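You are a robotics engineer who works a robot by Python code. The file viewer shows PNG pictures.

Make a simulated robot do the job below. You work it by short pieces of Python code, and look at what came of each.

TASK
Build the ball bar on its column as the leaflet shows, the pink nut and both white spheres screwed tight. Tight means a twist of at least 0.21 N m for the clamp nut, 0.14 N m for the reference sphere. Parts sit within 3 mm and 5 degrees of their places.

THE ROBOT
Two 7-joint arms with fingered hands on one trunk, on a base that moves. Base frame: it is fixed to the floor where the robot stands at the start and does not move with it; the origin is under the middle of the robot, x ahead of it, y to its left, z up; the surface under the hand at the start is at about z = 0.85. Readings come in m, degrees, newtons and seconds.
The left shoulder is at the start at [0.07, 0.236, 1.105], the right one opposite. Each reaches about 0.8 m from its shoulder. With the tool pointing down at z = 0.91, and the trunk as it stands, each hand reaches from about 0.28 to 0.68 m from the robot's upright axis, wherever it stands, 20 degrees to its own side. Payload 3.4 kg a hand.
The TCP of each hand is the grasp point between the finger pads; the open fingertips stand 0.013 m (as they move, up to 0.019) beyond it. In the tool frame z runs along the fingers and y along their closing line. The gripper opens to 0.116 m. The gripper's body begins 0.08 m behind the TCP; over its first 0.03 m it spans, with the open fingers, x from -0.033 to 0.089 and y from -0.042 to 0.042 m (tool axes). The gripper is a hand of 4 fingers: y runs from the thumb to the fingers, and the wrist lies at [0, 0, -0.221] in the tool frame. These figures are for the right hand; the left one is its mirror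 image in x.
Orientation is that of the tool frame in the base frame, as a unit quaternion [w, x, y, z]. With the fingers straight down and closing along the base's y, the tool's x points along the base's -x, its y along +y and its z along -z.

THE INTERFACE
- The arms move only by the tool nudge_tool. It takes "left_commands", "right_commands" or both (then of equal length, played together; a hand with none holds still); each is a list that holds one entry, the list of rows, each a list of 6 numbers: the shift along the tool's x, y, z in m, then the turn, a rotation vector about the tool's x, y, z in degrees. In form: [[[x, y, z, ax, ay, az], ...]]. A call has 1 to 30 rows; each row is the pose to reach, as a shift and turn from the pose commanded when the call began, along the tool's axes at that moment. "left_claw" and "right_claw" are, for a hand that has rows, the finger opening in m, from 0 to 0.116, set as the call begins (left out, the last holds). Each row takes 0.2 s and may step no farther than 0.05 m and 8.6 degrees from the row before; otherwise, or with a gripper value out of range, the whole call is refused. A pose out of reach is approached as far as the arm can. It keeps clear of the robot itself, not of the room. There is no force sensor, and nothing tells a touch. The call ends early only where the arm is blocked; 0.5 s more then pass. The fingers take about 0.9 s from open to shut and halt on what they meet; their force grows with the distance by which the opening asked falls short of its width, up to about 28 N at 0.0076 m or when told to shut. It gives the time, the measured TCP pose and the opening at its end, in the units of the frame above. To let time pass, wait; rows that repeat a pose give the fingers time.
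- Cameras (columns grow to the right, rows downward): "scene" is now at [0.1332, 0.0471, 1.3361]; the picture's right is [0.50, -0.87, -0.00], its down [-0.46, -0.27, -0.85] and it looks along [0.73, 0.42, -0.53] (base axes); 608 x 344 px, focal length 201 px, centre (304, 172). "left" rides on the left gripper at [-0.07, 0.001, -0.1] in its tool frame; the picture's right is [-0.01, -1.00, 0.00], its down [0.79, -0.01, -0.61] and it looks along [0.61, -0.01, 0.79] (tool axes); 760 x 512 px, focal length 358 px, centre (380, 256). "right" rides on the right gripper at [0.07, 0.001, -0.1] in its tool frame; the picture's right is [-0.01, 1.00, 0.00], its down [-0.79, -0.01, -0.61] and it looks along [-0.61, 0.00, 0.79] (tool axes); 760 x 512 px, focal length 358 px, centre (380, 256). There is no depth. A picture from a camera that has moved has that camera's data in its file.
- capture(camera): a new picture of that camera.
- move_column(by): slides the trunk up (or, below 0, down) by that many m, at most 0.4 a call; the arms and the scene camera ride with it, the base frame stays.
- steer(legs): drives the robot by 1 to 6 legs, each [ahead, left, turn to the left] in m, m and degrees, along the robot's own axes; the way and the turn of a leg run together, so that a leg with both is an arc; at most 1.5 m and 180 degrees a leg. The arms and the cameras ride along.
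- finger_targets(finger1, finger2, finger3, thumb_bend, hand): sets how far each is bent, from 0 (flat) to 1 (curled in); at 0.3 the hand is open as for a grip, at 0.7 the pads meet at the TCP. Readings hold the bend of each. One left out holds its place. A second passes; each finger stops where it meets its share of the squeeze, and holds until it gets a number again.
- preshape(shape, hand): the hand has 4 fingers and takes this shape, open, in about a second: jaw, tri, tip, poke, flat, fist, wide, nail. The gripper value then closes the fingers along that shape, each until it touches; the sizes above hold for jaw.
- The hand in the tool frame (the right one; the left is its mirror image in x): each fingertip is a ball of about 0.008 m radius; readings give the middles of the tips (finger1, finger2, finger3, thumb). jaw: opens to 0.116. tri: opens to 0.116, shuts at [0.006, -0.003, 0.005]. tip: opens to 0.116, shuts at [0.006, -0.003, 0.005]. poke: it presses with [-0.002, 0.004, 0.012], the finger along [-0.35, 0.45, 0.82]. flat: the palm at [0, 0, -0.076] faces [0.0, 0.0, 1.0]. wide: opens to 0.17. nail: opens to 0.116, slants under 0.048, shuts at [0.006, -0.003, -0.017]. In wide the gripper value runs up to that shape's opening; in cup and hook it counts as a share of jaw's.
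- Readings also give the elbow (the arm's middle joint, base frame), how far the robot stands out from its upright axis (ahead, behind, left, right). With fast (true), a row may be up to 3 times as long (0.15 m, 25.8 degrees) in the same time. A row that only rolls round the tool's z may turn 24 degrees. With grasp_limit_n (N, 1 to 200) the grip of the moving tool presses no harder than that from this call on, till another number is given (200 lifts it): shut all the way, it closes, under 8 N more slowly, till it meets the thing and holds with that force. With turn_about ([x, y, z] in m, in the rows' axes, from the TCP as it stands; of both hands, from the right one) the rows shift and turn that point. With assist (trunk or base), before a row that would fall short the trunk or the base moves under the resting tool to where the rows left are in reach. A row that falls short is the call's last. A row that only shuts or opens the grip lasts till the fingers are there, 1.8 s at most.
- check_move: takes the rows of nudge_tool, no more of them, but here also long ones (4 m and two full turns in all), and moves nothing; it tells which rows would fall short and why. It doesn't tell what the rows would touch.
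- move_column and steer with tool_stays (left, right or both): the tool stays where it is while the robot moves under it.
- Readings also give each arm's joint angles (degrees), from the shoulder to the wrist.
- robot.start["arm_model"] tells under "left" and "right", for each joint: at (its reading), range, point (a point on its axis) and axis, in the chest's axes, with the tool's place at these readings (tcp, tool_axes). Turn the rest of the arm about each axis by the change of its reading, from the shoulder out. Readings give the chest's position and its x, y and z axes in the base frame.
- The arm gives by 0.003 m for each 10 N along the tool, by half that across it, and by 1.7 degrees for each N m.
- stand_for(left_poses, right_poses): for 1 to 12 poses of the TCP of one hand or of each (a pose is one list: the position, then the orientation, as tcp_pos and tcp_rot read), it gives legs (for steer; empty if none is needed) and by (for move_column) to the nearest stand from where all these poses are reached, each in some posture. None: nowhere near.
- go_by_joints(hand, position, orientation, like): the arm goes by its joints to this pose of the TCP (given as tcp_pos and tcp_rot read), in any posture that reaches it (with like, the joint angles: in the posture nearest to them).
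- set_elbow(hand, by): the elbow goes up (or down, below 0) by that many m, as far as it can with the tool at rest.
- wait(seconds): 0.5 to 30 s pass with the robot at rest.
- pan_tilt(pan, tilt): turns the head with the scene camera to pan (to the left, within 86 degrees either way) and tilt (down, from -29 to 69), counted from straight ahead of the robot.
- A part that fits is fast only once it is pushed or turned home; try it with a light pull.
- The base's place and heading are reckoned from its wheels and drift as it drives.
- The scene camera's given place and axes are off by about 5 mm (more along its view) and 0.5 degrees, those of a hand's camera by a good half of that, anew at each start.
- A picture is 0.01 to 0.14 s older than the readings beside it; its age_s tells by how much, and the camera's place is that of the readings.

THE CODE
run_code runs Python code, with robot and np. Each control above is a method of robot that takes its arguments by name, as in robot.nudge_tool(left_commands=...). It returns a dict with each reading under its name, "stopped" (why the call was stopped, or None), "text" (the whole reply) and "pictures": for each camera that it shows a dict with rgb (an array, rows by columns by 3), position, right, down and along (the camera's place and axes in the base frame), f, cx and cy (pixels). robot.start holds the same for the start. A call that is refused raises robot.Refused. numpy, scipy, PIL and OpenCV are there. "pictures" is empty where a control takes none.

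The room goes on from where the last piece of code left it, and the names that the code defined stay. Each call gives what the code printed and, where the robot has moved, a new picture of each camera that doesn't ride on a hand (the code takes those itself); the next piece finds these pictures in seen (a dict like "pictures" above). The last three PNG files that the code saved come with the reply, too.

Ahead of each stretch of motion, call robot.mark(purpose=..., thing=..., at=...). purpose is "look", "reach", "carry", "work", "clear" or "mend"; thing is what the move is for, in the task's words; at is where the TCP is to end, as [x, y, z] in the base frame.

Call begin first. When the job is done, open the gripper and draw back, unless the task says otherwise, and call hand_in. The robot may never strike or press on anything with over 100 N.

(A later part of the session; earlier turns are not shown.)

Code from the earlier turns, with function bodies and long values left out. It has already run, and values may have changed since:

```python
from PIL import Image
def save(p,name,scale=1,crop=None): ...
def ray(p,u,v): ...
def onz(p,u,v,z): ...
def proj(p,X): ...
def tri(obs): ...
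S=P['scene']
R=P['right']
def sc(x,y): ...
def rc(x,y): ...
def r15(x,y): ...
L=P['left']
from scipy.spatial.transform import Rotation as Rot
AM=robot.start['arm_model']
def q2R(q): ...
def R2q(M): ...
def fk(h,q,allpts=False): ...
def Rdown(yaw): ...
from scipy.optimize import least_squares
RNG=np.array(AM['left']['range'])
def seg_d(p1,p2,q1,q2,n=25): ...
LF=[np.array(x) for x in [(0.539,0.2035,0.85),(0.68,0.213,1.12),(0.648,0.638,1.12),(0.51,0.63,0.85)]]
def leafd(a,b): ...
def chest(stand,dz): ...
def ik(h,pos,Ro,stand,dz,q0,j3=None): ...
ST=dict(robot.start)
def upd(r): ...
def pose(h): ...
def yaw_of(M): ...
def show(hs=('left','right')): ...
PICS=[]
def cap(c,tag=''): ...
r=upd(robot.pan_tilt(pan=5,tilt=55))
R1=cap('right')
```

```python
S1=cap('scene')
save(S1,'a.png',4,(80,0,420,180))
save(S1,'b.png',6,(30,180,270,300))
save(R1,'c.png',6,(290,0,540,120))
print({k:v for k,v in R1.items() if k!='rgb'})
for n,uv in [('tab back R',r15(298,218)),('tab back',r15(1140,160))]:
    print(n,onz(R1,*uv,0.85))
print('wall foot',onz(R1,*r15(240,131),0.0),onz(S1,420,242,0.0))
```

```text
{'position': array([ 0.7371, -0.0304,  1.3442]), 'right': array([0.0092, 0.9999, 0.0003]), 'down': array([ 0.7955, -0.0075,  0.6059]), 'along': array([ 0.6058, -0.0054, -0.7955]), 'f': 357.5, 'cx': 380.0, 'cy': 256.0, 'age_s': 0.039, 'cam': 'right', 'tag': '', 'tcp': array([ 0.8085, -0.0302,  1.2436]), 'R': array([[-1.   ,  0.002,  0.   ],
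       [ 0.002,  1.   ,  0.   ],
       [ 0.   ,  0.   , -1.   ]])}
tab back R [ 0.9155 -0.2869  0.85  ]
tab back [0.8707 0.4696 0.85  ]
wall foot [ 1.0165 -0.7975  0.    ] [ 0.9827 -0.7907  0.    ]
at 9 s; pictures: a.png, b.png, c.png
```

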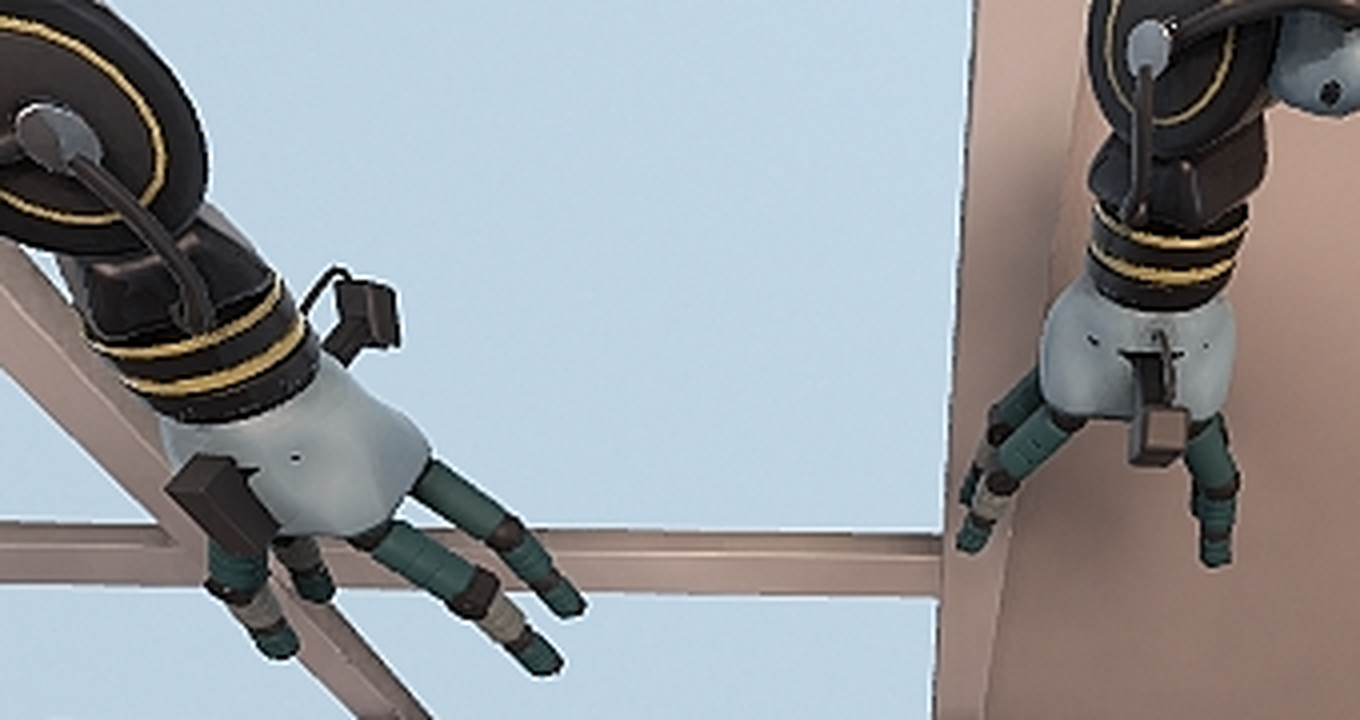

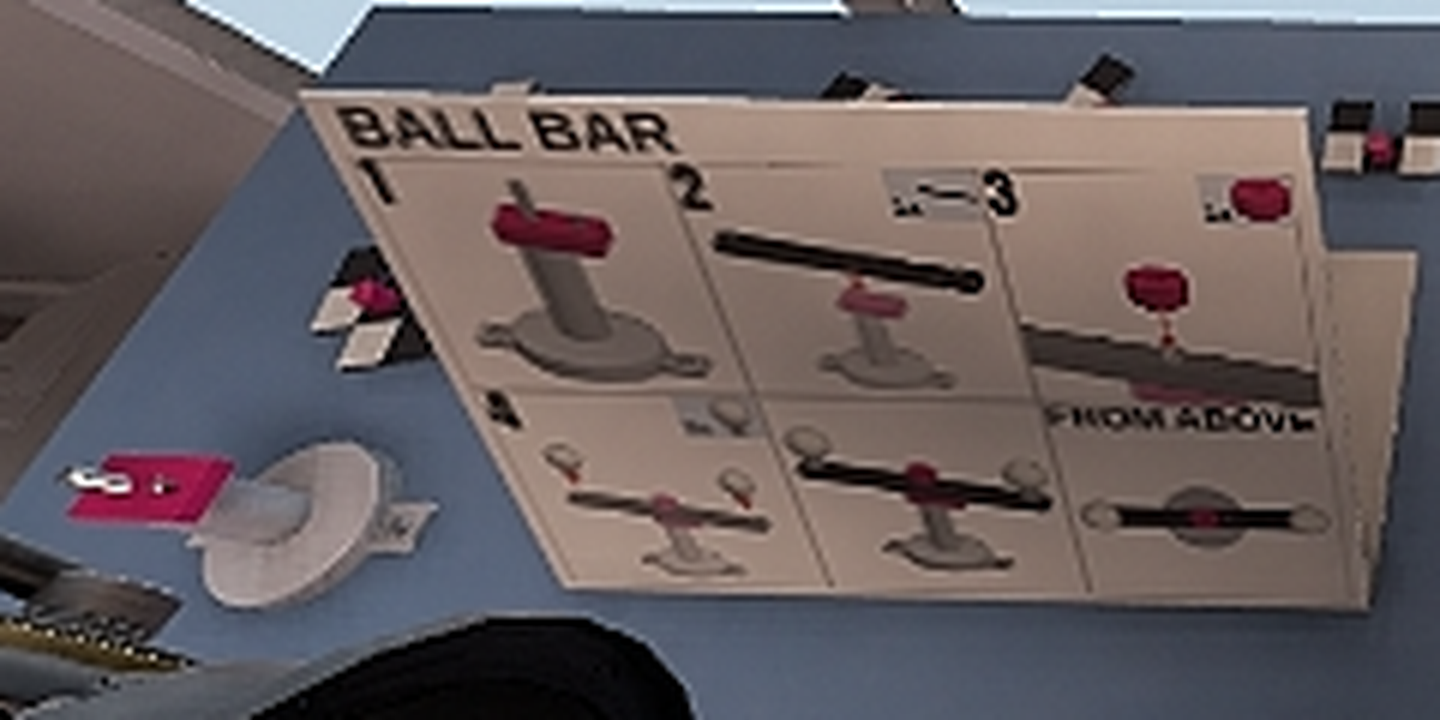

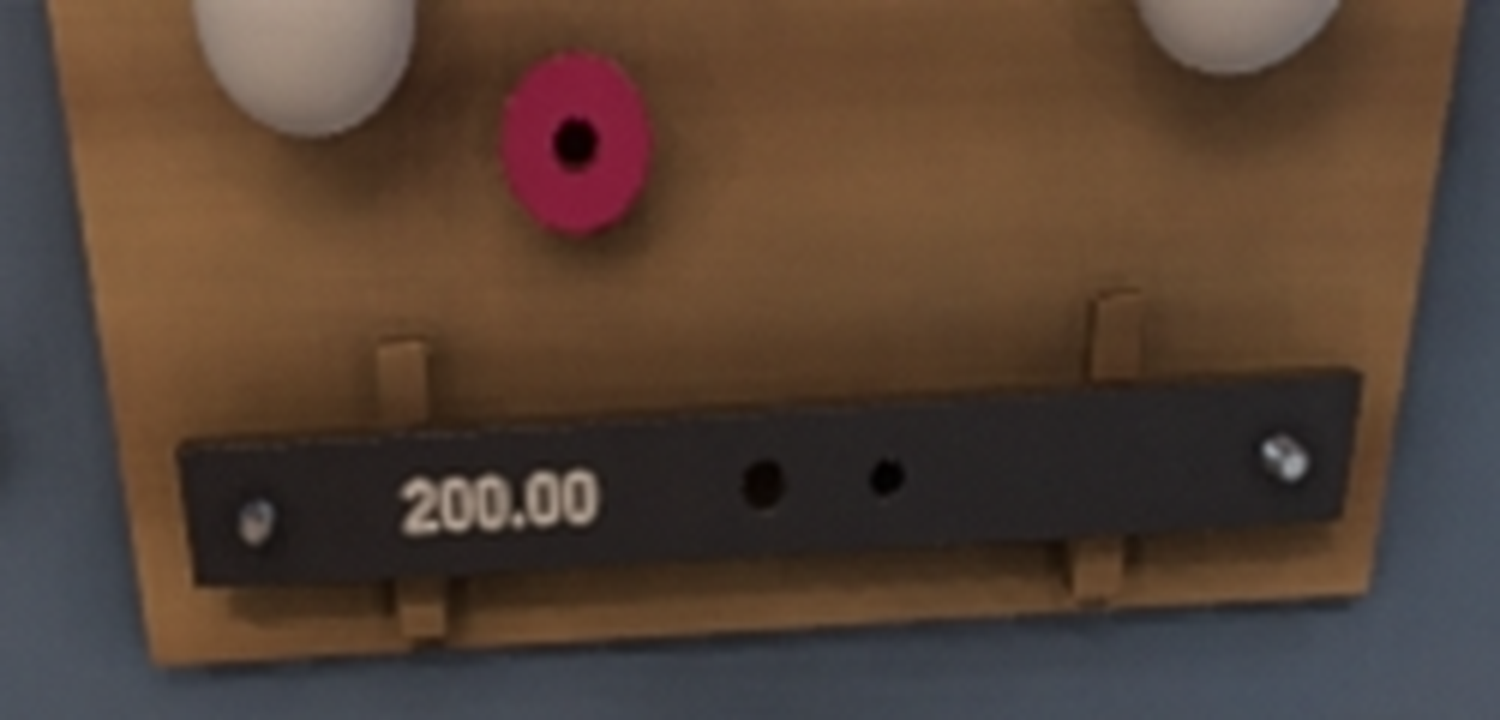

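```python
def c6(x,y): return (290+x/6,y/6)
for n,a,b in [('hole',rc(653,566),c6(764,484)),('dowel',rc(749,561),c6(886,478)),('nut',rc(512,378),c6(576,143)),('barc1',rc(193,550),c6(180,455)),('barc2',rc(1118,510),c6(1360,380)),('tray b1',rc(146,624),c6(152,667)),('tray b2',rc(1136,582),c6(1368,596)),('studR',rc(255,605),c6(254,530)),('studL',rc(1062,573),c6(1293,465))]:
    print(n,tri([(R,*a),(R1,*b)]))
def s6(x,y): return (30+x/6,180+y/6)
def s8(x,y): return (170+x/8,105+y/8)
for n,a,b in [('stud top',s8(172,395),s6(68,475)),('pin',s8(213,437),s6(162,487)),('leafTL',s8(537,82),s6(300,92)),('leafTR',s8(1425,226),s6(1305,110)),('leafBL',s8(417,700),s6(565,587)),('leafBR',s8(1245,1005),s6(1368,608))]:
    print(n,tri([(S,*a),(S1,*b)]))
```

```text
hole (array([0.8277, 0.0132, 0.8869]), [array([-0.3,  0. ]), array([ 0.5, -0.1])])
dowel (array([0.827 , 0.0371, 0.8861]), [array([-0.3,  0. ]), array([ 0.6, -0.1])])
nut (array([ 0.7719, -0.0237,  0.8811]), [array([-0.2,  0. ]), array([ 0.3, -0.1])])
barc1 (array([ 0.8217, -0.1008,  0.8859]), [array([-0.,  0.]), array([ 0.1, -0.1])])
barc2 (array([0.8107, 0.1257, 0.8864]), [array([-0.4, -0. ]), array([ 0.6, -0.1])])
tray b1 (array([ 0.8667, -0.1149,  0.8656]), [array([ 0.2, -0. ]), array([-0.2,  0. ])])
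tray b2 (array([0.8547, 0.144 , 0.8656]), [array([-0.6, -0.1]), array([ 0.9, -0.1])])
studR (array([ 0.8336, -0.0862,  0.8935]), [array([-0.4,  0.1]), array([ 0.5, -0.1])])
studL (array([0.8238, 0.1128, 0.8949]), [array([-0.1, -0. ]), array([ 0.2, -0.1])])
stud top (array([0.525 , 0.7808, 0.9723]), [array([0.2, 0.1]), array([-0.4,  0.1])])
pin (array([0.5251, 0.7556, 0.9549]), [array([0.5, 0.3]), array([-1. ,  0.2])])
leafTL (array([0.6595, 0.6365, 1.1127]), [array([0.3, 0.2]), array([-0.8,  0. ])])
leafTR (array([0.6863, 0.2132, 1.1153]), [array([0.4, 0.1]), array([-0.5, -0. ])])
leafBL (array([0.5072, 0.6224, 0.8561]), [array([0.5, 0.2]), array([-0.8,  0.2])])
leafBR (array([0.5343, 0.2013, 0.8555]), [array([-0., -0.]), array([ 0.1, -0. ])])
at 9 s; pictures: none, as the robot has not moved
```

```python
from scipy.interpolate import PchipInterpolator
CMD={}
def sync(h):
    p,M=pose(h); CMD[h]=dict(p=p.copy(),yaw=yaw_of(M),R=M.copy())
sync('left');sync('right')
CMD['right']['p']=np.array([0.8088,-0.0298,1.2436])
def path(h,wps,n):
    # wps: list of (x,y,z,yaw); eased, smooth path from the commanded pose
    c=CMD[h]; W=np.array([[*c['p'],c['yaw']]]+[list(w) for w in wps],float)
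    d=np.diff(W,axis=0); seg=np.maximum(np.linalg.norm(d[:,:3],axis=1)/0.05,np.abs(d[:,3])/8.6)+1e-6
    s=np.r_[0,np.cumsum(seg)]/seg.sum()
    f=PchipInterpolator(s,W,axis=0)
    t=np.arange(1,n+1)/n
    a=min(0.25,2.5/n)
    def ease(t):
        v=1/(1-a)
        return np.where(t<a,v*t*t/(2*a),np.where(t>1-a,1-v*(1-t)**2/(2*a),v*(t-a/2)))
    return f(ease(t))
def rows_of(h,W):
    c=CMD[h]; out=[]
    for w in W:
        Rt=Rdown(w[3])
        out.append([float(x) for x in [*(c['R'].T@(w[:3]-c['p'])),*np.degrees(Rot.from_matrix(c['R'].T@Rt).as_rotvec())]])
    return out
def steps_ok(h,W,vmax,wmax):
    c=CMD[h]; A=np.vstack([[*c['p'],c['yaw']],W]); d=np.diff(A,axis=0)
    return np.linalg.norm(d[:,:3],axis=1).max()<=vmax and np.abs(d[:,3]).max()<=wmax
def move(left=None,right=None,lclaw=None,rclaw=None,vmax=0.045,wmax=8.3,nmin=2,check=False,**kw):
    T={h:w for h,w in (('left',left),('right',right)) if w is not None}
    n=nmin
    while not all(steps_ok(h,path(h,w,n),vmax,wmax) for h,w in T.items()): n+=1
    if n>30: raise ValueError('too long %d'%n)
    Ws={h:path(h,w,n) for h,w in T.items()}
    return play(Ws,lclaw,rclaw,check,**kw)
def play(Ws,lclaw=None,rclaw=None,check=False,**kw):
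    args={h+'_commands':[rows_of(h,W)] for h,W in Ws.items()}
    if check:
        r=robot.check_move(**args); print(len(list(Ws.values())[0]),'rows:',r['text']); return r
    if lclaw is not None: args['left_claw']=lclaw
    if rclaw is not None: args['right_claw']=rclaw
    r=upd(robot.nudge_tool(**args,**kw))
    for h,W in Ws.items():
        CMD[h]=dict(p=np.array(W[-1][:3]),yaw=float(W[-1][3]),R=Rdown(W[-1][3]))
    return r
move(right=[(0.828,0.013,1.0,93),(0.828,0.013,0.885,93)],check=True)
r=move(right=[(0.828,0.013,0.96,93)],rclaw=0.05); print(r['text']); 
R2=cap('right'); save(R2,'r.png',2)
```

```text
26 rows: every row is in reach
right fingertips at the last pose, as now bent (base frame): [[0.761, -0.011, 0.882], [0.759, 0.027, 0.882], [0.891, 0.034, 0.882], [0.893, -0.004, 0.882]]
clock: 12.6
left_tcp_pos: [0.7026, 0.3076, 1.2501]
left_tcp_rot: [-0.001, 0.0, 1.0, -0.001]
left_finger_gap: 0.1157
left_shape: jaw
left_bend: [0.3, 0.3, 0.3, 0.3]
left_fingertips: [[-0.0193, 0.0665, 0.0049], [0.0192, 0.0665, 0.0045], [0.0197, -0.0664, 0.0043], [-0.0183, -0.0659, 0.0047]]
left_joint angles: [-10.2, 126.9, 22.5, 127.0, -55.1, 75.6, -46.6]
left_elbow: [0.4682, 0.4958, 1.5318]
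right_tcp_pos: [0.8251, 0.0124, 0.9621]
right_tcp_rot: [0.0, 0.725, -0.689, 0.002]
right_finger_gap: 0.0498
right_shape: jaw
right_bend: [0.53, 0.53, 0.53, 0.53]
right_fingertips: [[0.0191, 0.0325, 0.0036], [-0.0191, 0.0326, 0.0041], [-0.0192, -0.0329, 0.0049], [0.0188, -0.0326, 0.0056]]
right_joint angles: [91.4, 6.7, -127.6, 74.6, -77.3, 54.5, 60.4]
right_elbow: [0.6814, -0.2006, 1.3564]
right joints allow a turn about the tool's z of: [120.0, -230.0]
trunk travel left (down, up): [-0.871, 0.069]
robot x, y, heading: [0.3385, 0.0442, -0.2]
stands out: [0.552, 0.263, 0.527, 0.318]
chest position: [0.3433, 0.0469, 1.3665]
chest axes: [[1.0, -0.0007, -0.0026], [0.0007, 1.0, -0.001], [0.0026, 0.001, 1.0]]
head pan, tilt: [4.9, 54.9]
at 13 s; pictures: scene, r.png
```

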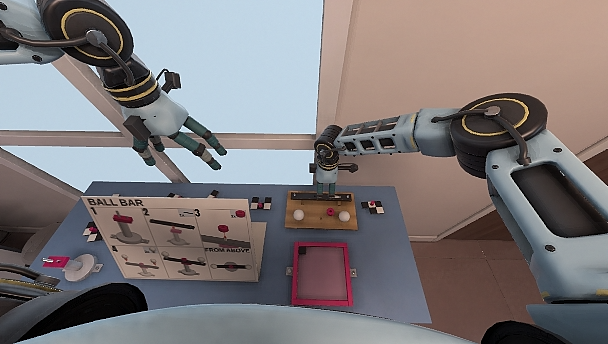

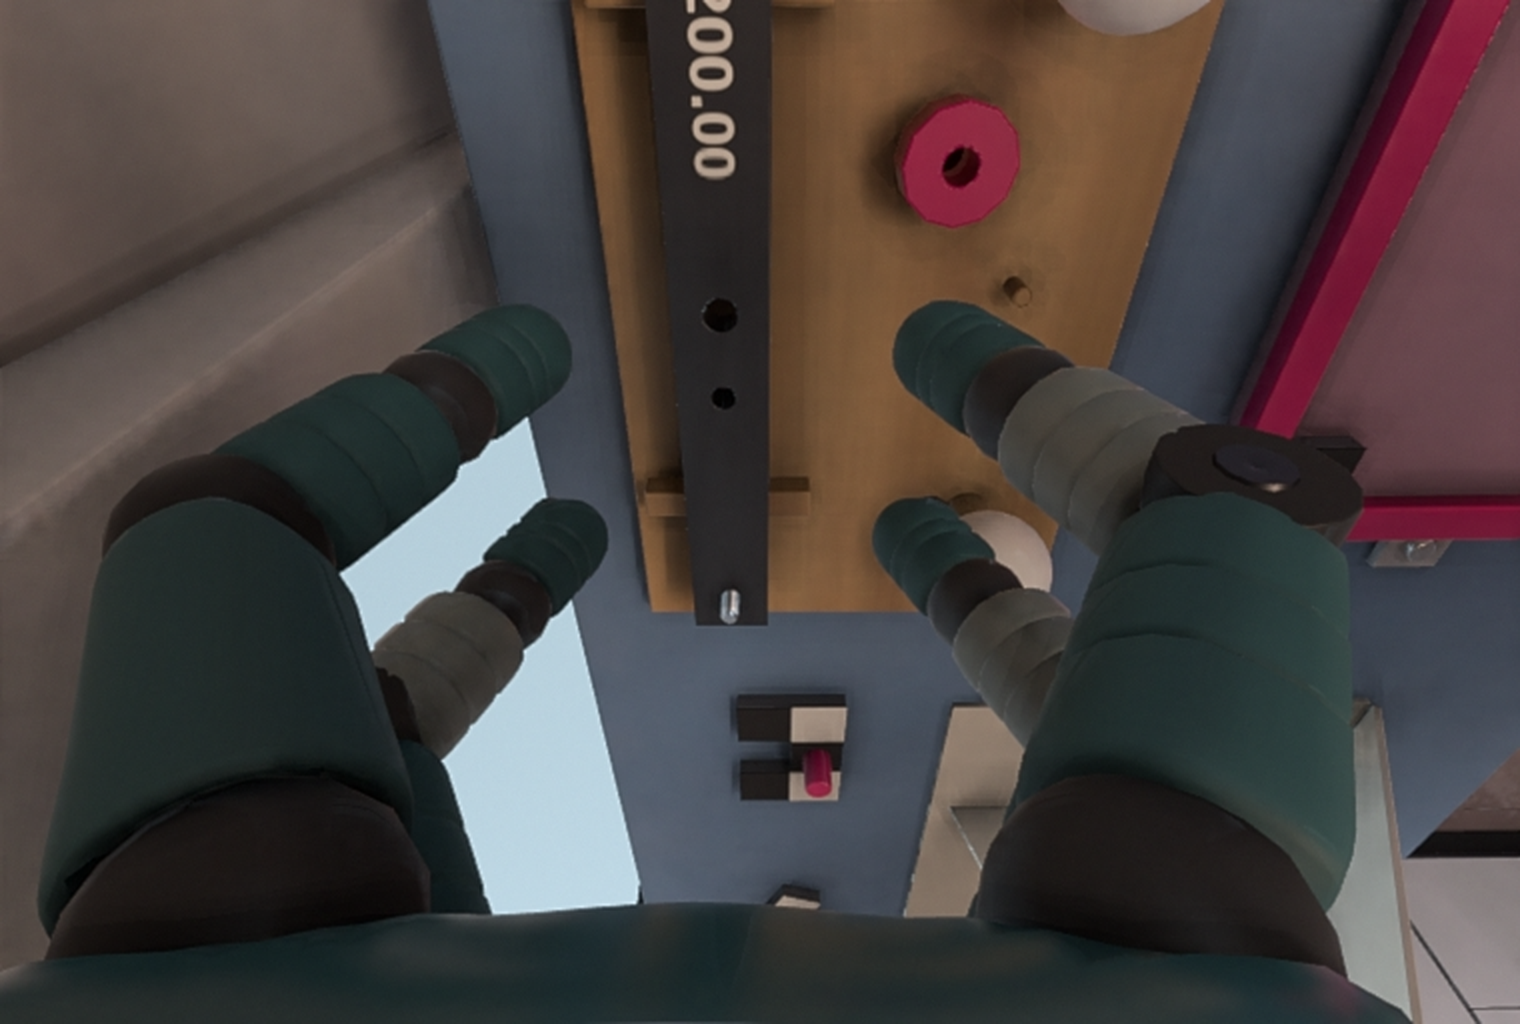

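```python
import cv2
from PIL import ImageDraw
def montage(items,name,half=20,sc=8,cols=4):
    tiles=[]
    for p,u,v in items:
        u0=int(round(u))-half;v0=int(round(v))-half
        im=Image.fromarray(p['rgb']).crop((u0,v0,u0+2*half,v0+2*half))
        a=np.asarray(im).astype(float); a=(255*(a/255)**0.7).astype(np.uint8)
        im=Image.fromarray(a).resize((2*half*sc,2*half*sc),Image.BICUBIC)
        d=ImageDraw.Draw(im); x=(u-u0)*sc;y=(v-v0)*sc
        d.line((x-6,y,x+6,y),fill=(0,255,0));d.line((x,y-6,x,y+6),fill=(0,255,0))
        d.text((2,2),'%d,%d'%(u0,v0),fill=(255,255,0))
        tiles.append(im)
    w=2*half*sc; rows=(len(tiles)+cols-1)//cols
    M=Image.new('RGB',(w*min(cols,len(tiles)),w*rows))
    for i,t in enumerate(tiles): M.paste(t,((i%cols)*w,(i//cols)*w))
    M.save(name)
def bil(img,x,y):
    from scipy.ndimage import map_coordinates
    return np.stack([map_coordinates(img[...,k].astype(float),[y-0.5,x-0.5],order=1,mode='nearest') for k in range(3)],-1)
def edge_pts(p,u,v,r0,r1,angs):
    out=[]
    rs=np.arange(r0,r1,0.1)
    from scipy.ndimage import gaussian_filter1d
    for a in np.radians(angs):
        c=bil(p['rgb'],u+rs*np.cos(a),v+rs*np.sin(a))
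        g=np.linalg.norm(gaussian_filter1d(c,6,axis=0,order=1,mode='nearest'),axis=1)
        k=np.argmax(g); out.append((u+rs[k]*np.cos(a),v+rs[k]*np.sin(a)))
    return np.array(out)
def fit_circle3(p,E,z=None,r=None):
    # edge points of a horizontal circle -> centre pixel and radius (back-projected on plane z)
    X=np.array([onz(p,u,v,z)[:2] for u,v in E]); c=X.mean(0)
    s=least_squares(lambda x:(np.linalg.norm(X-x[:2],axis=1)-(x[2] if r is None else r))*1000,[*c,np.linalg.norm(X-c,axis=1).mean()],loss='soft_l1',f_scale=0.15)
    return proj(p,[s.x[0],s.x[1],z]),s.x[2],np.median(np.abs(s.fun))
def fit_sphere(p,E,ang=None):
    D=np.array([ray(p,u,v) for u,v in E]); c=E.mean(0)
    def f(x):
        d=ray(p,x[0],x[1]); return (np.arccos(np.clip(D@d,-1,1))-(x[2] if ang is None else ang))*p['f']
    s=least_squares(f,[*c,0.07],loss='soft_l1',f_scale=0.4)
    return s.x[:2],s.x[2],np.median(np.abs(s.fun))
A=np.arange(0,360,10)
F={}
for n,p,uv,r0,r1,z in [('hole',R2,(360,157.5),5,12,0.886),('dowel',R2,(361.5,199),3,9,0.886),('nut',R2,(480.5,82.5),24,37,0.881),
                 ('hole',R1,c6(764,484),2,6,0.886),('dowel',R1,c6(886,478),1.5,5,0.886),('nut',R1,c6(576,143),9,18,0.881)]:
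    E=edge_pts(p,*uv,r0,r1,A); o=fit_circle3(p,E,z); print(n,uv,o)
    F[(id(p),n)]=o[0]
tips=[]
for uv,r,angs in [((260.5,177.5),25,np.arange(-130,40,5)),((471.5,175),25,np.arange(140,310,5)),((282.5,270.5),21,np.arange(-120,40,5)),((457.5,269.5),21,np.arange(140,300,5))]:
    E=edge_pts(R2,*uv,r-6,r+6,angs); o=fit_sphere(R2,E); print(o,0.008/np.sin(o[1])); tips.append(o[0])
montage([(R2,*t) for t in tips]+[(R2,*F[(id(R2),n)]) for n in('hole','dowel','nut')]+[(R2,365,303)],'a.png',40,5)
```

```text
hole (360, 157.5) (array([360.492 , 157.9269]), np.float64(0.004340060098034531), np.float64(0.0846171453349853))
dowel (361.5, 199) (array([361.8409, 199.1195]), np.float64(0.003243587510786234), np.float64(0.09573305993942255))
nut (480.5, 82.5) (array([480.8965,  83.8329]), np.float64(0.013217089448914855), np.float64(0.11462724856432707))
hole (417.3333333333333, 80.66666666666667) (array([417.2215,  80.7802]), np.float64(0.004168523573325056), np.float64(0.10315606113489584))
dowel (437.66666666666663, 79.66666666666667) (array([437.7872,  79.6198]), np.float64(0.0031177117773780764), np.float64(0.09165825186349717))
nut (386.0, 23.833333333333332) (array([385.9409,  23.9269]), np.float64(0.01347219206885984), np.float64(0.11499242205089202))
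(array([260.4275, 177.7505]), np.float64(0.06477053652128546), np.float64(0.17012432973104163)) 0.12359935240323153
(array([472.1134, 176.2974]), np.float64(0.06696766707956933), np.float64(0.13036193861983147)) 0.11954997145789871
(array([282.1695, 270.175 ]), np.float64(0.05786535016092251), np.float64(0.18956737905262752)) 0.13832917720319876
(array([457.5291, 269.4624]), np.float64(0.05770577959021683), np.float64(0.12770846079389536)) 0.13871126471225229
at 13 s; pictures: a.png
```

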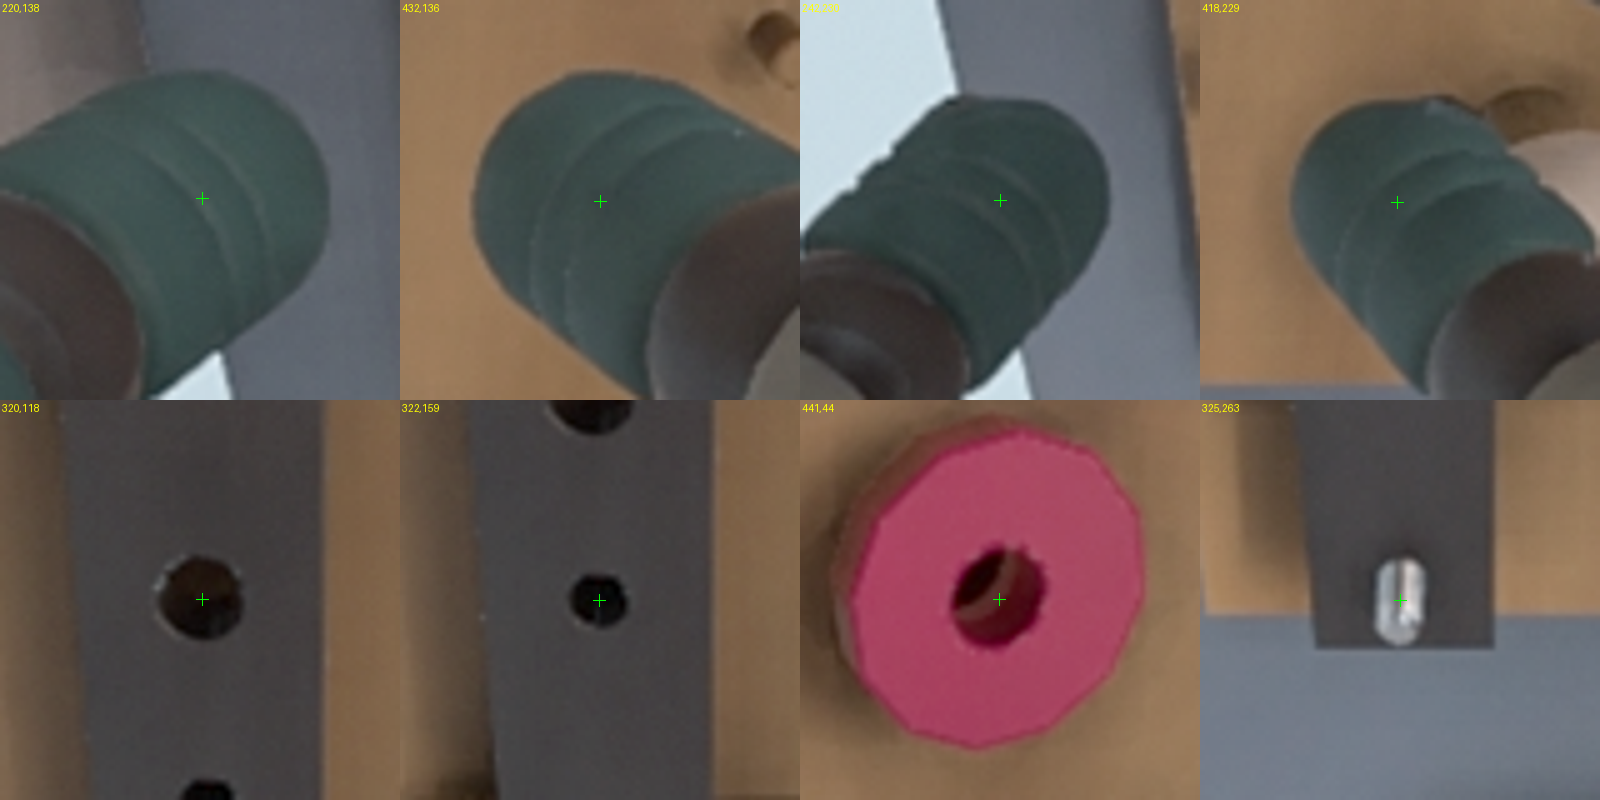

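```python
r=robot.capture(camera='right'); print(r.keys()); print(r['text'][:600])
R['tcp']=np.array(robot.start['right_tcp_pos']);R['R']=q2R(robot.start['right_tcp_rot']);R['cam']='right'
L['tcp']=np.array(robot.start['left_tcp_pos']);L['R']=q2R(robot.start['left_tcp_rot']);L['cam']='left'
def camR(p): return np.array([p['right'],p['down'],p['along']]).T
q=r['pictures']['right'];print(q['position'],R2['position'],q['along'],R2['along'])
for p in (R,R1,R2,L):
    print(p['R'].T@(p['position']-p['tcp']),(p['R'].T@camR(p)).T.ravel())
```

```text
dict_keys(['stopped', 'text', 'taken', 'pictures'])
taken
[ 0.8284 -0.0583  1.0621] [ 0.8284 -0.0583  1.0621] [-0.0251  0.6045 -0.7962] [-0.0251  0.6045 -0.7962]
[ 0.0691 -0.0003 -0.0995] [-0.0089  1.     -0.0018 -0.7945 -0.0082 -0.6072 -0.6071 -0.0039  0.7945]
[ 0.0714 -0.0003 -0.1006] [-0.0072  0.9999 -0.0003 -0.7955 -0.0059 -0.6059 -0.6058 -0.0042  0.7955]
[ 0.0711  0.     -0.0998] [-0.008   0.9999 -0.0017 -0.7944 -0.0074 -0.6074 -0.6073 -0.0035  0.7945]
[-0.0712  0.0018 -0.0981] [-0.0076 -0.9999 -0.0005  0.7936 -0.0058 -0.6085  0.6085 -0.005   0.7936]
at 13 s; pictures: none, as the robot has not moved
```

```python
def orth(M):
    U,_,V=np.linalg.svd(M); return U@V
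NOM={'right':(np.array([0.0702,0.0005,-0.1]),orth(np.array([[-0.008,0.9999,-0.0013],[-0.7948,-0.0072,-0.6068],[-0.6067,-0.0039,0.7948]]).T)),
     'left':(np.array([-0.0703,0.0013,-0.0997]),orth(np.array([[-0.0076,-0.9999,-0.0005],[0.7936,-0.0058,-0.6085],[0.6085,-0.0055,0.7936]]).T))}
MNT={'right':np.zeros(6),'left':np.zeros(6)}   # mm, deg corrections
def toolpose(p):
    t,Rm=NOM[p['cam']]; Ra=orth(camR(p))@Rm.T
    Rt=orth(0.65*Ra+0.35*p['R']); pa=p['position']-Rt@t
    return 0.5*(pa+p['tcp']),Rt
def mount(h,m=None):
    m=MNT[h] if m is None else m
    t,Rm=NOM[h]; return t+m[:3]/1000, Rm@Rot.from_rotvec(np.radians(m[3:])).as_matrix()
def mk(p,pos,Rc):
    q=dict(p); q['position']=pos; q['right'],q['down'],q['along']=Rc.T; return q
def toolcam(p,m=None):
    t,Rm=mount(p['cam'],m); return mk(p,t,Rm)
def fixed(p,m=None,e=None):
    tp,Rt=toolpose(p)
    if e is not None: tp=tp+e[:3]/1000; Rt=Rot.from_rotvec(np.radians(e[3:])).as_matrix()@Rt
    t,Rm=mount(p['cam'],m); return mk(p,tp+Rt@t,Rt@Rm)
OBS=[]   # (picture, landmark, u, v, sigma)
TIP=[]   # (picture, xyz in tool, u, v, sigma)
CON=[]   # functions of landmarks dict -> residual list
def ba(verbose=True):
    pics=[]; 
    for o in OBS:
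        if not any(o[0] is q for q in pics): pics.append(o[0])
    names=sorted({o[1] for o in OBS}); idx={id(q):i for i,q in enumerate(pics)}
    x0=np.r_[MNT['right'],MNT['left'],np.zeros(6*len(pics)),np.concatenate([np.array(LM[n])*1000 for n in names])]
    def un(x):
        return {'right':x[:6],'left':x[6:12]},x[12:12+6*len(pics)].reshape(-1,6),dict(zip(names,x[12+6*len(pics):].reshape(-1,3)/1000))
    def f(x,det=False):
        m,e,lm=un(x); res=[]
        cams=[fixed(q,m[q['cam']],e[i]) for i,q in enumerate(pics)]
        for q,n,u,v,s in OBS: res+=list((proj(cams[idx[id(q)]],lm[n])-[u,v])/s)
        tc={h:toolcam({'cam':h,'f':357.5,'cx':380.,'cy':256.},m[h]) for h in m}
        for q,X,u,v,s in TIP: res+=list((proj(tc[q['cam']],X)-[u,v])/s)
        if det: return res
        for h in m: res+=list(m[h]/[3,3,4,.35,.35,.35])
        for i,q in enumerate(pics): res+=list(e[i]/q.get('sig',[.4,.4,.4,.06,.06,.06]))
        for c in CON: res+=list(c(lm))
        return np.array(res)
    s=least_squares(f,x0)
    m,e,lm=un(s.x); MNT.update({h:m[h].copy() for h in m}); LM.update(lm)
    for i,q in enumerate(pics): q['e']=e[i].copy()
    C=np.sqrt(np.diag(np.linalg.pinv(s.jac.T@s.jac)))
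    if verbose:
        print('cost',round(2*s.cost,1),'dof',len(s.fun)-len(s.x))
        for k,h in enumerate(('right','left')): print(h,np.round(m[h],2),'+-',np.round(C[6*k:6*k+6],2))
        for k,n in enumerate(names):
            if verbose is True or n.startswith(verbose): print(n,lm[n],np.round(C[12+6*len(pics)+3*k:][:3],2))
        r=np.array(f(s.x,True)).reshape(-1,2)
        for o,rr in zip([(o[0].get('tag'),o[1]) for o in OBS]+[('tip',o[1]) for o in TIP],r):
            if np.abs(rr).max()>2: print(' big',o,rr)
LM=dict(t_hole=(0.828,0.013,0.886),t_dowel=(0.827,0.037,0.886),t_nut=(0.772,-0.024,0.881),t_c1=(0.82,0.13,0.886),t_c2=(0.83,0.13,0.886),t_b2=(0.855,0.144,0.865))
R['sig']=[2,2,.5,.08,.08,.2];R['tag']='R0';R1['tag']='R1';R2['tag']='R2'
for p in (R1,R2):
    for n in ('hole','dowel','nut'): OBS.append((p,'t_'+n,*F[(id(p),n)],0.3))
for n,a in [('hole',rc(653,566)),('dowel',rc(749,561)),('nut',rc(512,378)),('c1',rc(1118,510)),('b2',rc(1136,582))]: OBS.append((R,'t_'+n,*a,0.6))
OBS+=[(R1,'t_c1',*c6(1361,380),0.5),(R1,'t_c2',*c6(1342,517),0.5),(R1,'t_b2',*c6(1368,596),0.5),(R2,'t_c1',325+295/5,263+249/5,0.4),(R2,'t_c2',325+116/5,263+249/5,0.4),(R2,'t_b2',651/2,611/2,0.6)]
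for X,t in zip([(0.019,-0.0327,0.0047),(0.019,0.0327,0.0047),(-0.019,-0.0327,0.0047),(-0.019,0.0327,0.0047)],tips): TIP.append((R2,np.array(X),*t,1.0))
CON.append(lambda lm:[(lm['t_hole'][2]-lm[k][2])/0.0001 for k in('t_dowel','t_c1','t_c2')])
ba()
d=LM['t_dowel']-LM['t_hole'];print(np.linalg.norm(d),np.degrees(np.arctan2(d[1],d[0])))
d=(LM['t_c1']+LM['t_c2'])/2-LM['t_hole'];print(np.linalg.norm(d),np.degrees(np.arctan2(d[1],d[0])),np.linalg.norm(LM['t_c1']-LM['t_c2']))
print(toolpose(R2),R2['e'])
```

```text
cost 13.5 dof 27
right [-3.85  4.08  1.22  0.19 -0.05 -0.03] +- [0.43 0.39 0.46 0.13 0.15 0.17]
left [-0. -0. -0.  0. -0. -0.] +- [3.   3.   4.   0.35 0.35 0.35]
t_b2 [0.8589 0.1488 0.8592] [0.79 1.34 1.92]
t_c1 [0.8137 0.1305 0.8824] [0.64 1.11 1.46]
t_c2 [0.8389 0.1319 0.8824] [0.64 1.13 1.46]
t_dowel [0.8304 0.041  0.8824] [0.45 0.73 1.46]
t_hole [0.8314 0.0171 0.8824] [0.44 0.64 1.46]
t_nut [ 0.7752 -0.0196  0.8771] [0.59 0.52 1.49]
0.023943489257391818 92.4019581325327
0.11419995168867127 92.56405496335702 0.025161308989704822
(array([0.8253, 0.012 , 0.962 ]), array([[ 0.0509, -0.9987,  0.0026],
       [-0.9987, -0.0509, -0.0023],
       [ 0.0024, -0.0025, -1.    ]])) [ 0.0579 -0.0408  0.0129 -0.0023 -0.0052  0.0011]
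at 13 s; pictures: none, as the robot has not moved
```

```python
r=move(right=[(0.8314+0.0027,0.0171+0.001,0.92,92.6),(0.8314+0.0027,0.0171+0.001,0.8825-0.002,92.6)],vmax=0.022); show(['right'])
R3=cap('right','R3'); save(R3,'r.png',2)
print(toolpose(R3)); c=fixed(R3)
for n in ('t_hole','t_dowel','t_nut','t_c1','t_c2'): print(n,proj(c,LM[n]))
```

```text
right [0.8317 0.0169 0.8809] yaw 92.3 z [ 0.0001 -0.0028 -1.    ] gap 0.0498 q [76.8, 0.8, -126.3, 56.3, -80.6, 52.6, 54.1] elb [0.6713, -0.1729, 1.2853]
base [0.3385, 0.0442, -0.2] chest [0.3432, 0.0463, 1.3645] t 14.2
(array([0.8315, 0.0163, 0.8807]), array([[ 0.042 , -0.9991,  0.0003],
       [-0.9991, -0.042 , -0.0026],
       [ 0.0026, -0.0002, -1.    ]]))
t_hole [367.8054 240.4494]
t_dowel [369.6536 293.7532]
t_nut [568.6584 128.4986]
t_c1 [398.7714 420.4934]
t_c2 [350.6185 421.0304]
at 14 s; pictures: scene, r.png
```

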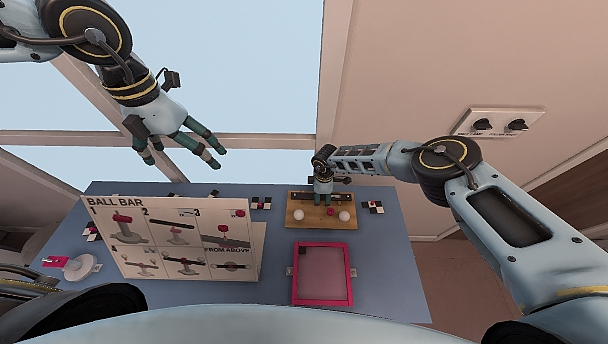

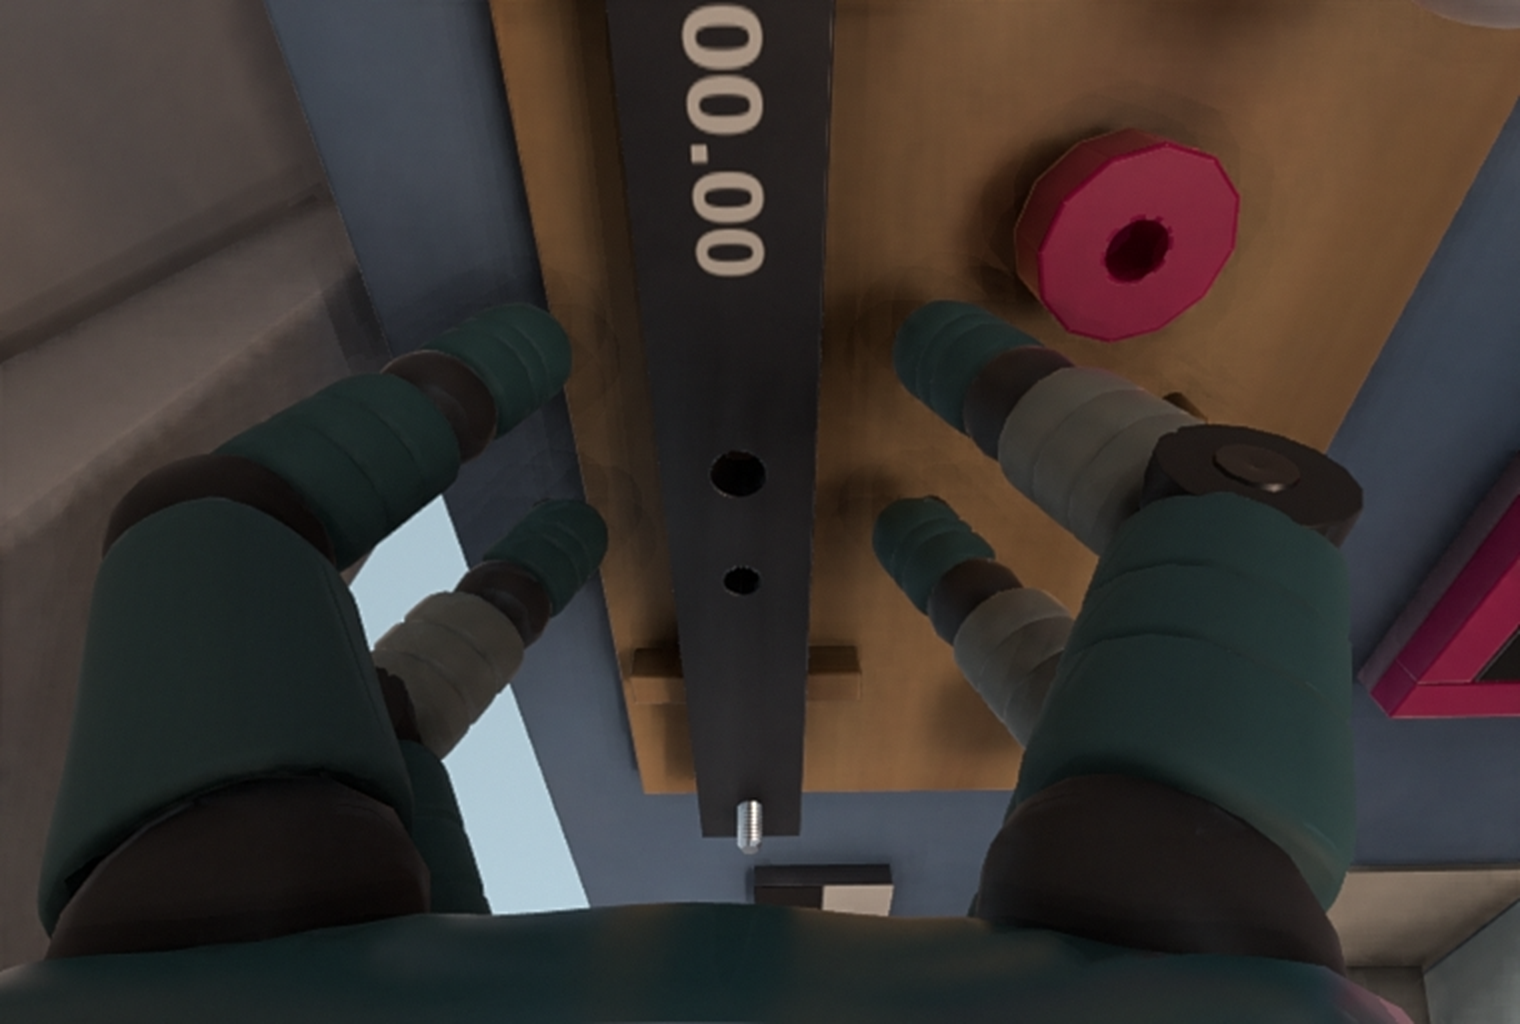

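```python
def addc(p,n,uv,r0,r1,z=None,s=0.3,angs=A):
    c=fixed(p); z=LM[n][2] if z is None else z
    E=edge_pts(p,*uv,r0,r1,angs); o=fit_circle3(c,E,z); print(n,o); OBS.append((p,n,*o[0],s)); return o[0]
a=addc(R3,'t_hole',(369,236.5),8,18);b=addc(R3,'t_dowel',(371,290),5,13);c_=addc(R3,'t_nut',(569.5,123),12,24,s=0.6)
montage([(R3,*a),(R3,*b),(R3,*c_),(R3,375,412)],'a.png',40,5)
OBS+=[(R3,'t_c1',800/2,835/2,0.6),(R3,'t_c2',702/2,836.5/2,0.6),(R3,'t_b2',644/2,794/2,0.7)]
ba()
tp,Rt=toolpose(R3); print(tp+R3['e'][:3]/1000, Rt.T@(LM['t_hole']-tp-R3['e'][:3]/1000))
```

```text
t_hole (array([369.285 , 237.3473]), np.float64(0.004425291083495823), np.float64(0.06708465544971211))
t_dowel (array([371.0918, 290.7123]), np.float64(0.003255133539334561), np.float64(0.06957850191171472))
t_nut (array([568.3287, 125.643 ]), np.float64(0.004314689734298858), np.float64(0.051894863085869075))
cost 19.5 dof 39
right [-4.08  3.97  1.12  0.31 -0.01 -0.01] +- [0.39 0.37 0.45 0.1  0.14 0.17]
left [ 0.  0. -0. -0.  0.  0.] +- [3.   3.   4.   0.35 0.35 0.35]
t_b2 [0.8584 0.1492 0.8583] [0.65 1.08 1.22]
t_c1 [0.8133 0.1314 0.8805] [0.55 0.85 0.92]
t_c2 [0.8388 0.1329 0.8805] [0.55 0.86 0.92]
t_dowel [0.8302 0.0415 0.8805] [0.34 0.59 0.92]
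t_hole [0.8312 0.0175 0.8805] [0.33 0.52 0.91]
t_nut [ 0.7746 -0.0196  0.8752] [0.45 0.44 0.93]
[0.8317 0.0165 0.881 ] [-0.001   0.0004  0.0005]
at 14 s; pictures: a.png
```

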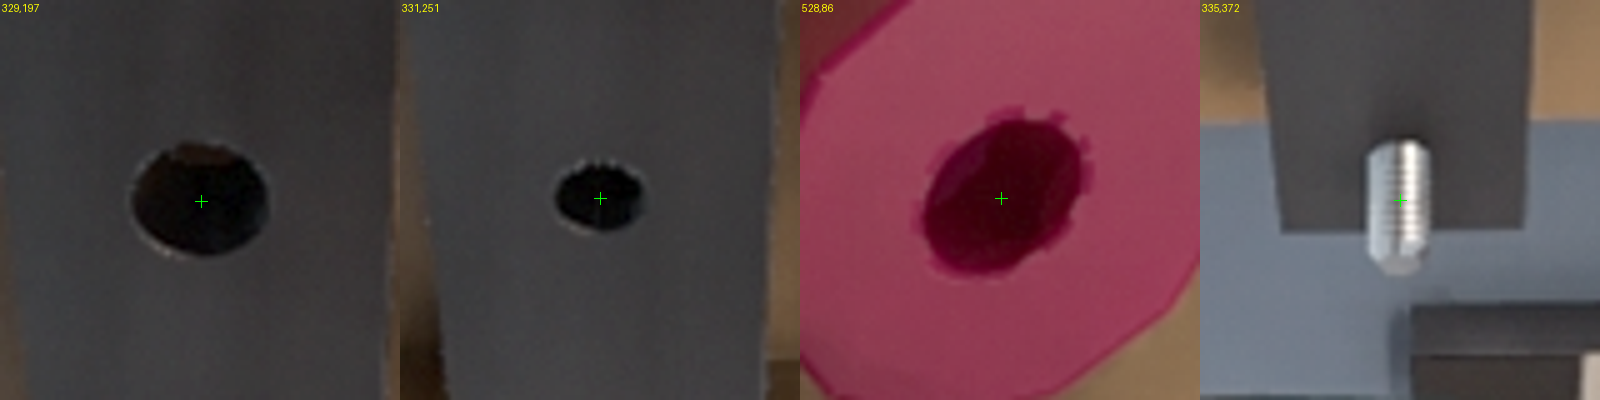

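```python
def here(h): c=CMD[h]; return np.array([*c['p'],c['yaw']])
def grip(h,v,n=1,**kw):
    return play({h:[here(h)]*n},**{('lclaw' if h=='left' else 'rclaw'):v},**kw)
r=grip('right',0.0); print(ST['right_finger_gap'],ST['right_fingertips'],ST['right_bend'])
R4=cap('right','R4')
robot.mark(purpose='carry',thing='bar',at=[0.525,0.781,0.955])
r=move(right=[here('right')+[0,0,0.05,0]],vmax=0.02); show(['right']); print(ST['right_fingertips'])
R5=cap('right','R5'); save(R4,'a.png',1.5); save(R5,'b.png',1.5)
```

```text
0.0224 [[0.0191, 0.02, 0.0037], [-0.0185, 0.0196, 0.0038], [-0.0191, -0.0163, 0.0043], [0.0194, -0.0148, 0.0027]] [0.62, 0.62, 0.65, 0.63]
right [0.8346 0.0167 0.9332] yaw 92.3 z [ 0.0015 -0.0042 -1.    ] gap 0.0224 q [84.8, 4.9, -124.9, 67.1, -80.4, 55.5, 58.3] elb [0.6817, -0.1924, 1.3228]
base [0.3385, 0.0442, -0.2] chest [0.3434, 0.0461, 1.3644] t 17.4
[[0.0191, 0.02, 0.0037], [-0.0185, 0.0196, 0.0038], [-0.0191, -0.0163, 0.0043], [0.0194, -0.0148, 0.0027]]
at 17 s; pictures: scene, a.png, b.png
```

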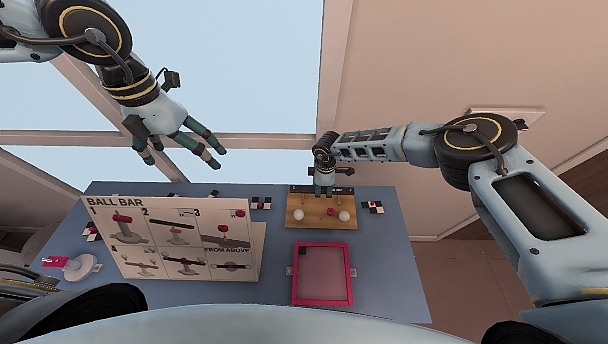

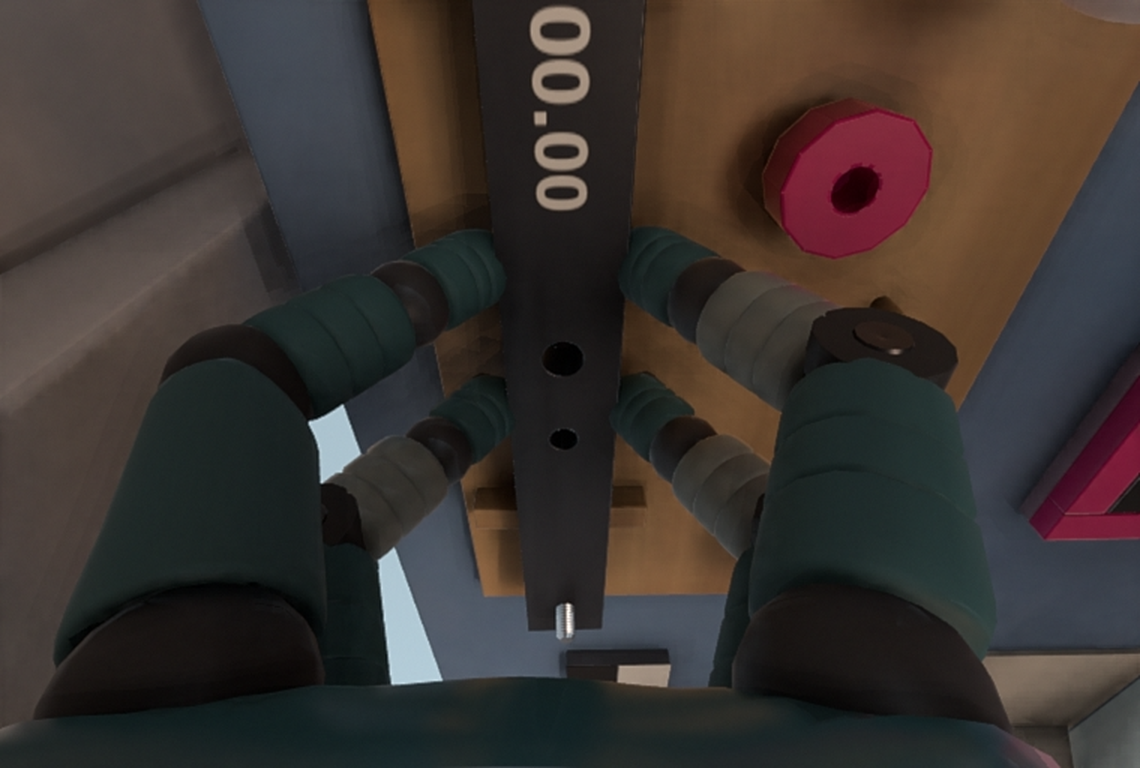

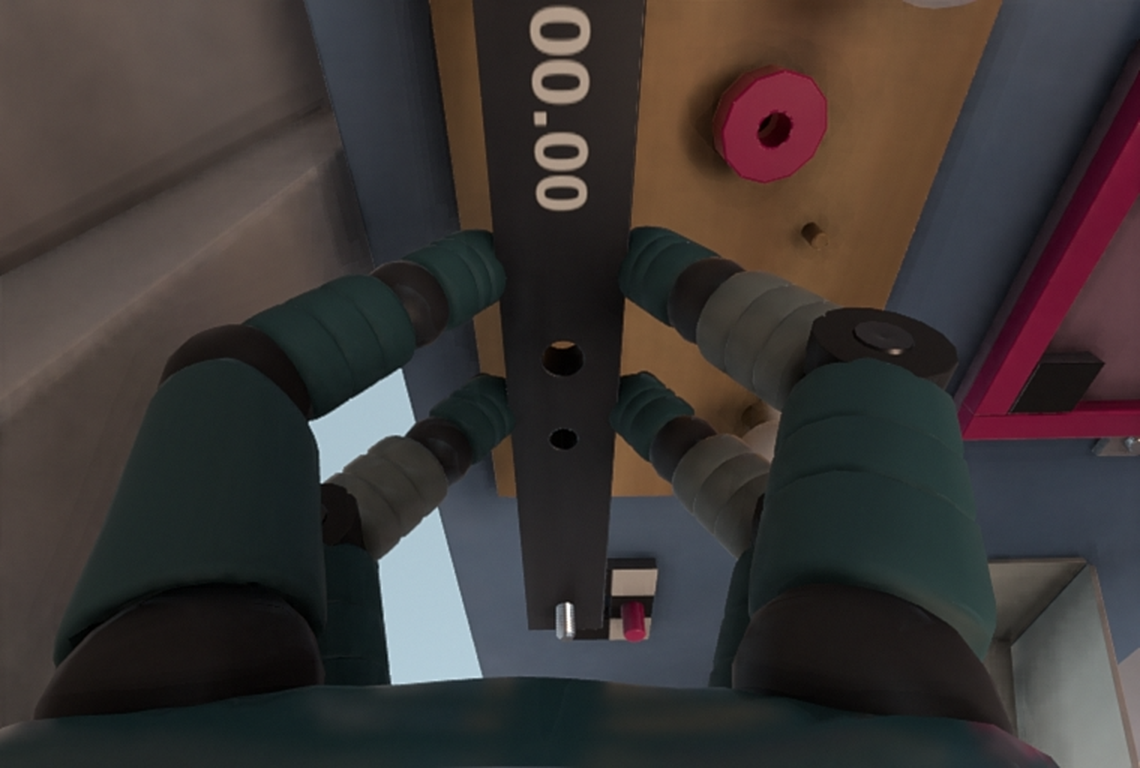

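```python
robot.mark(purpose='reach',thing='pink nut',at=[0.7746,-0.0196,0.875])
L1=cap('left','L1')
r=upd(robot.preshape(shape='tri',hand='left')); print(r['text'])
L2=cap('left','L2'); save(L2,'l.png',1.5)
```

```text
clock: 18.3
left_tcp_pos: [0.7027, 0.3076, 1.2501]
left_tcp_rot: [-0.001, 0.0, 1.0, -0.001]
left_finger_gap: 0.1157
left_shape: tri
left_bend: [0.3, 0.3, 0.3, 0.3]
left_fingertips: [[-0.0193, 0.0665, 0.0049], [0.0192, 0.0665, 0.0045], [0.0197, -0.0664, 0.0043], [-0.0183, -0.0659, 0.0047]]
left_joint angles: [-10.1, 126.9, 22.6, 126.9, -54.9, 75.9, -46.7]
left_elbow: [0.4668, 0.4912, 1.531]
right_tcp_pos: [0.8345, 0.0166, 0.9331]
right_tcp_rot: [0.001, 0.721, -0.693, 0.001]
right_finger_gap: 0.0224
right_shape: jaw
right_bend: [0.62, 0.62, 0.65, 0.63]
right_fingertips: [[0.0191, 0.02, 0.0037], [-0.0186, 0.0195, 0.0048], [-0.0191, -0.0163, 0.0043], [0.0194, -0.0148, 0.0027]]
right_joint angles: [84.8, 4.9, -124.9, 67.0, -80.3, 55.6, 58.3]
right_elbow: [0.6793, -0.1913, 1.324]
trunk travel left (down, up): [-0.871, 0.069]
robot x, y, heading: [0.3385, 0.0442, -0.2]
stands out: [0.551, 0.263, 0.527, 0.311]
chest position: [0.3435, 0.0461, 1.3644]
chest axes: [[1.0, -0.0007, -0.0028], [0.0007, 1.0, -0.001], [0.0028, 0.001, 1.0]]
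head pan, tilt: [4.9, 54.9]
at 18 s; pictures: scene, l.png
```

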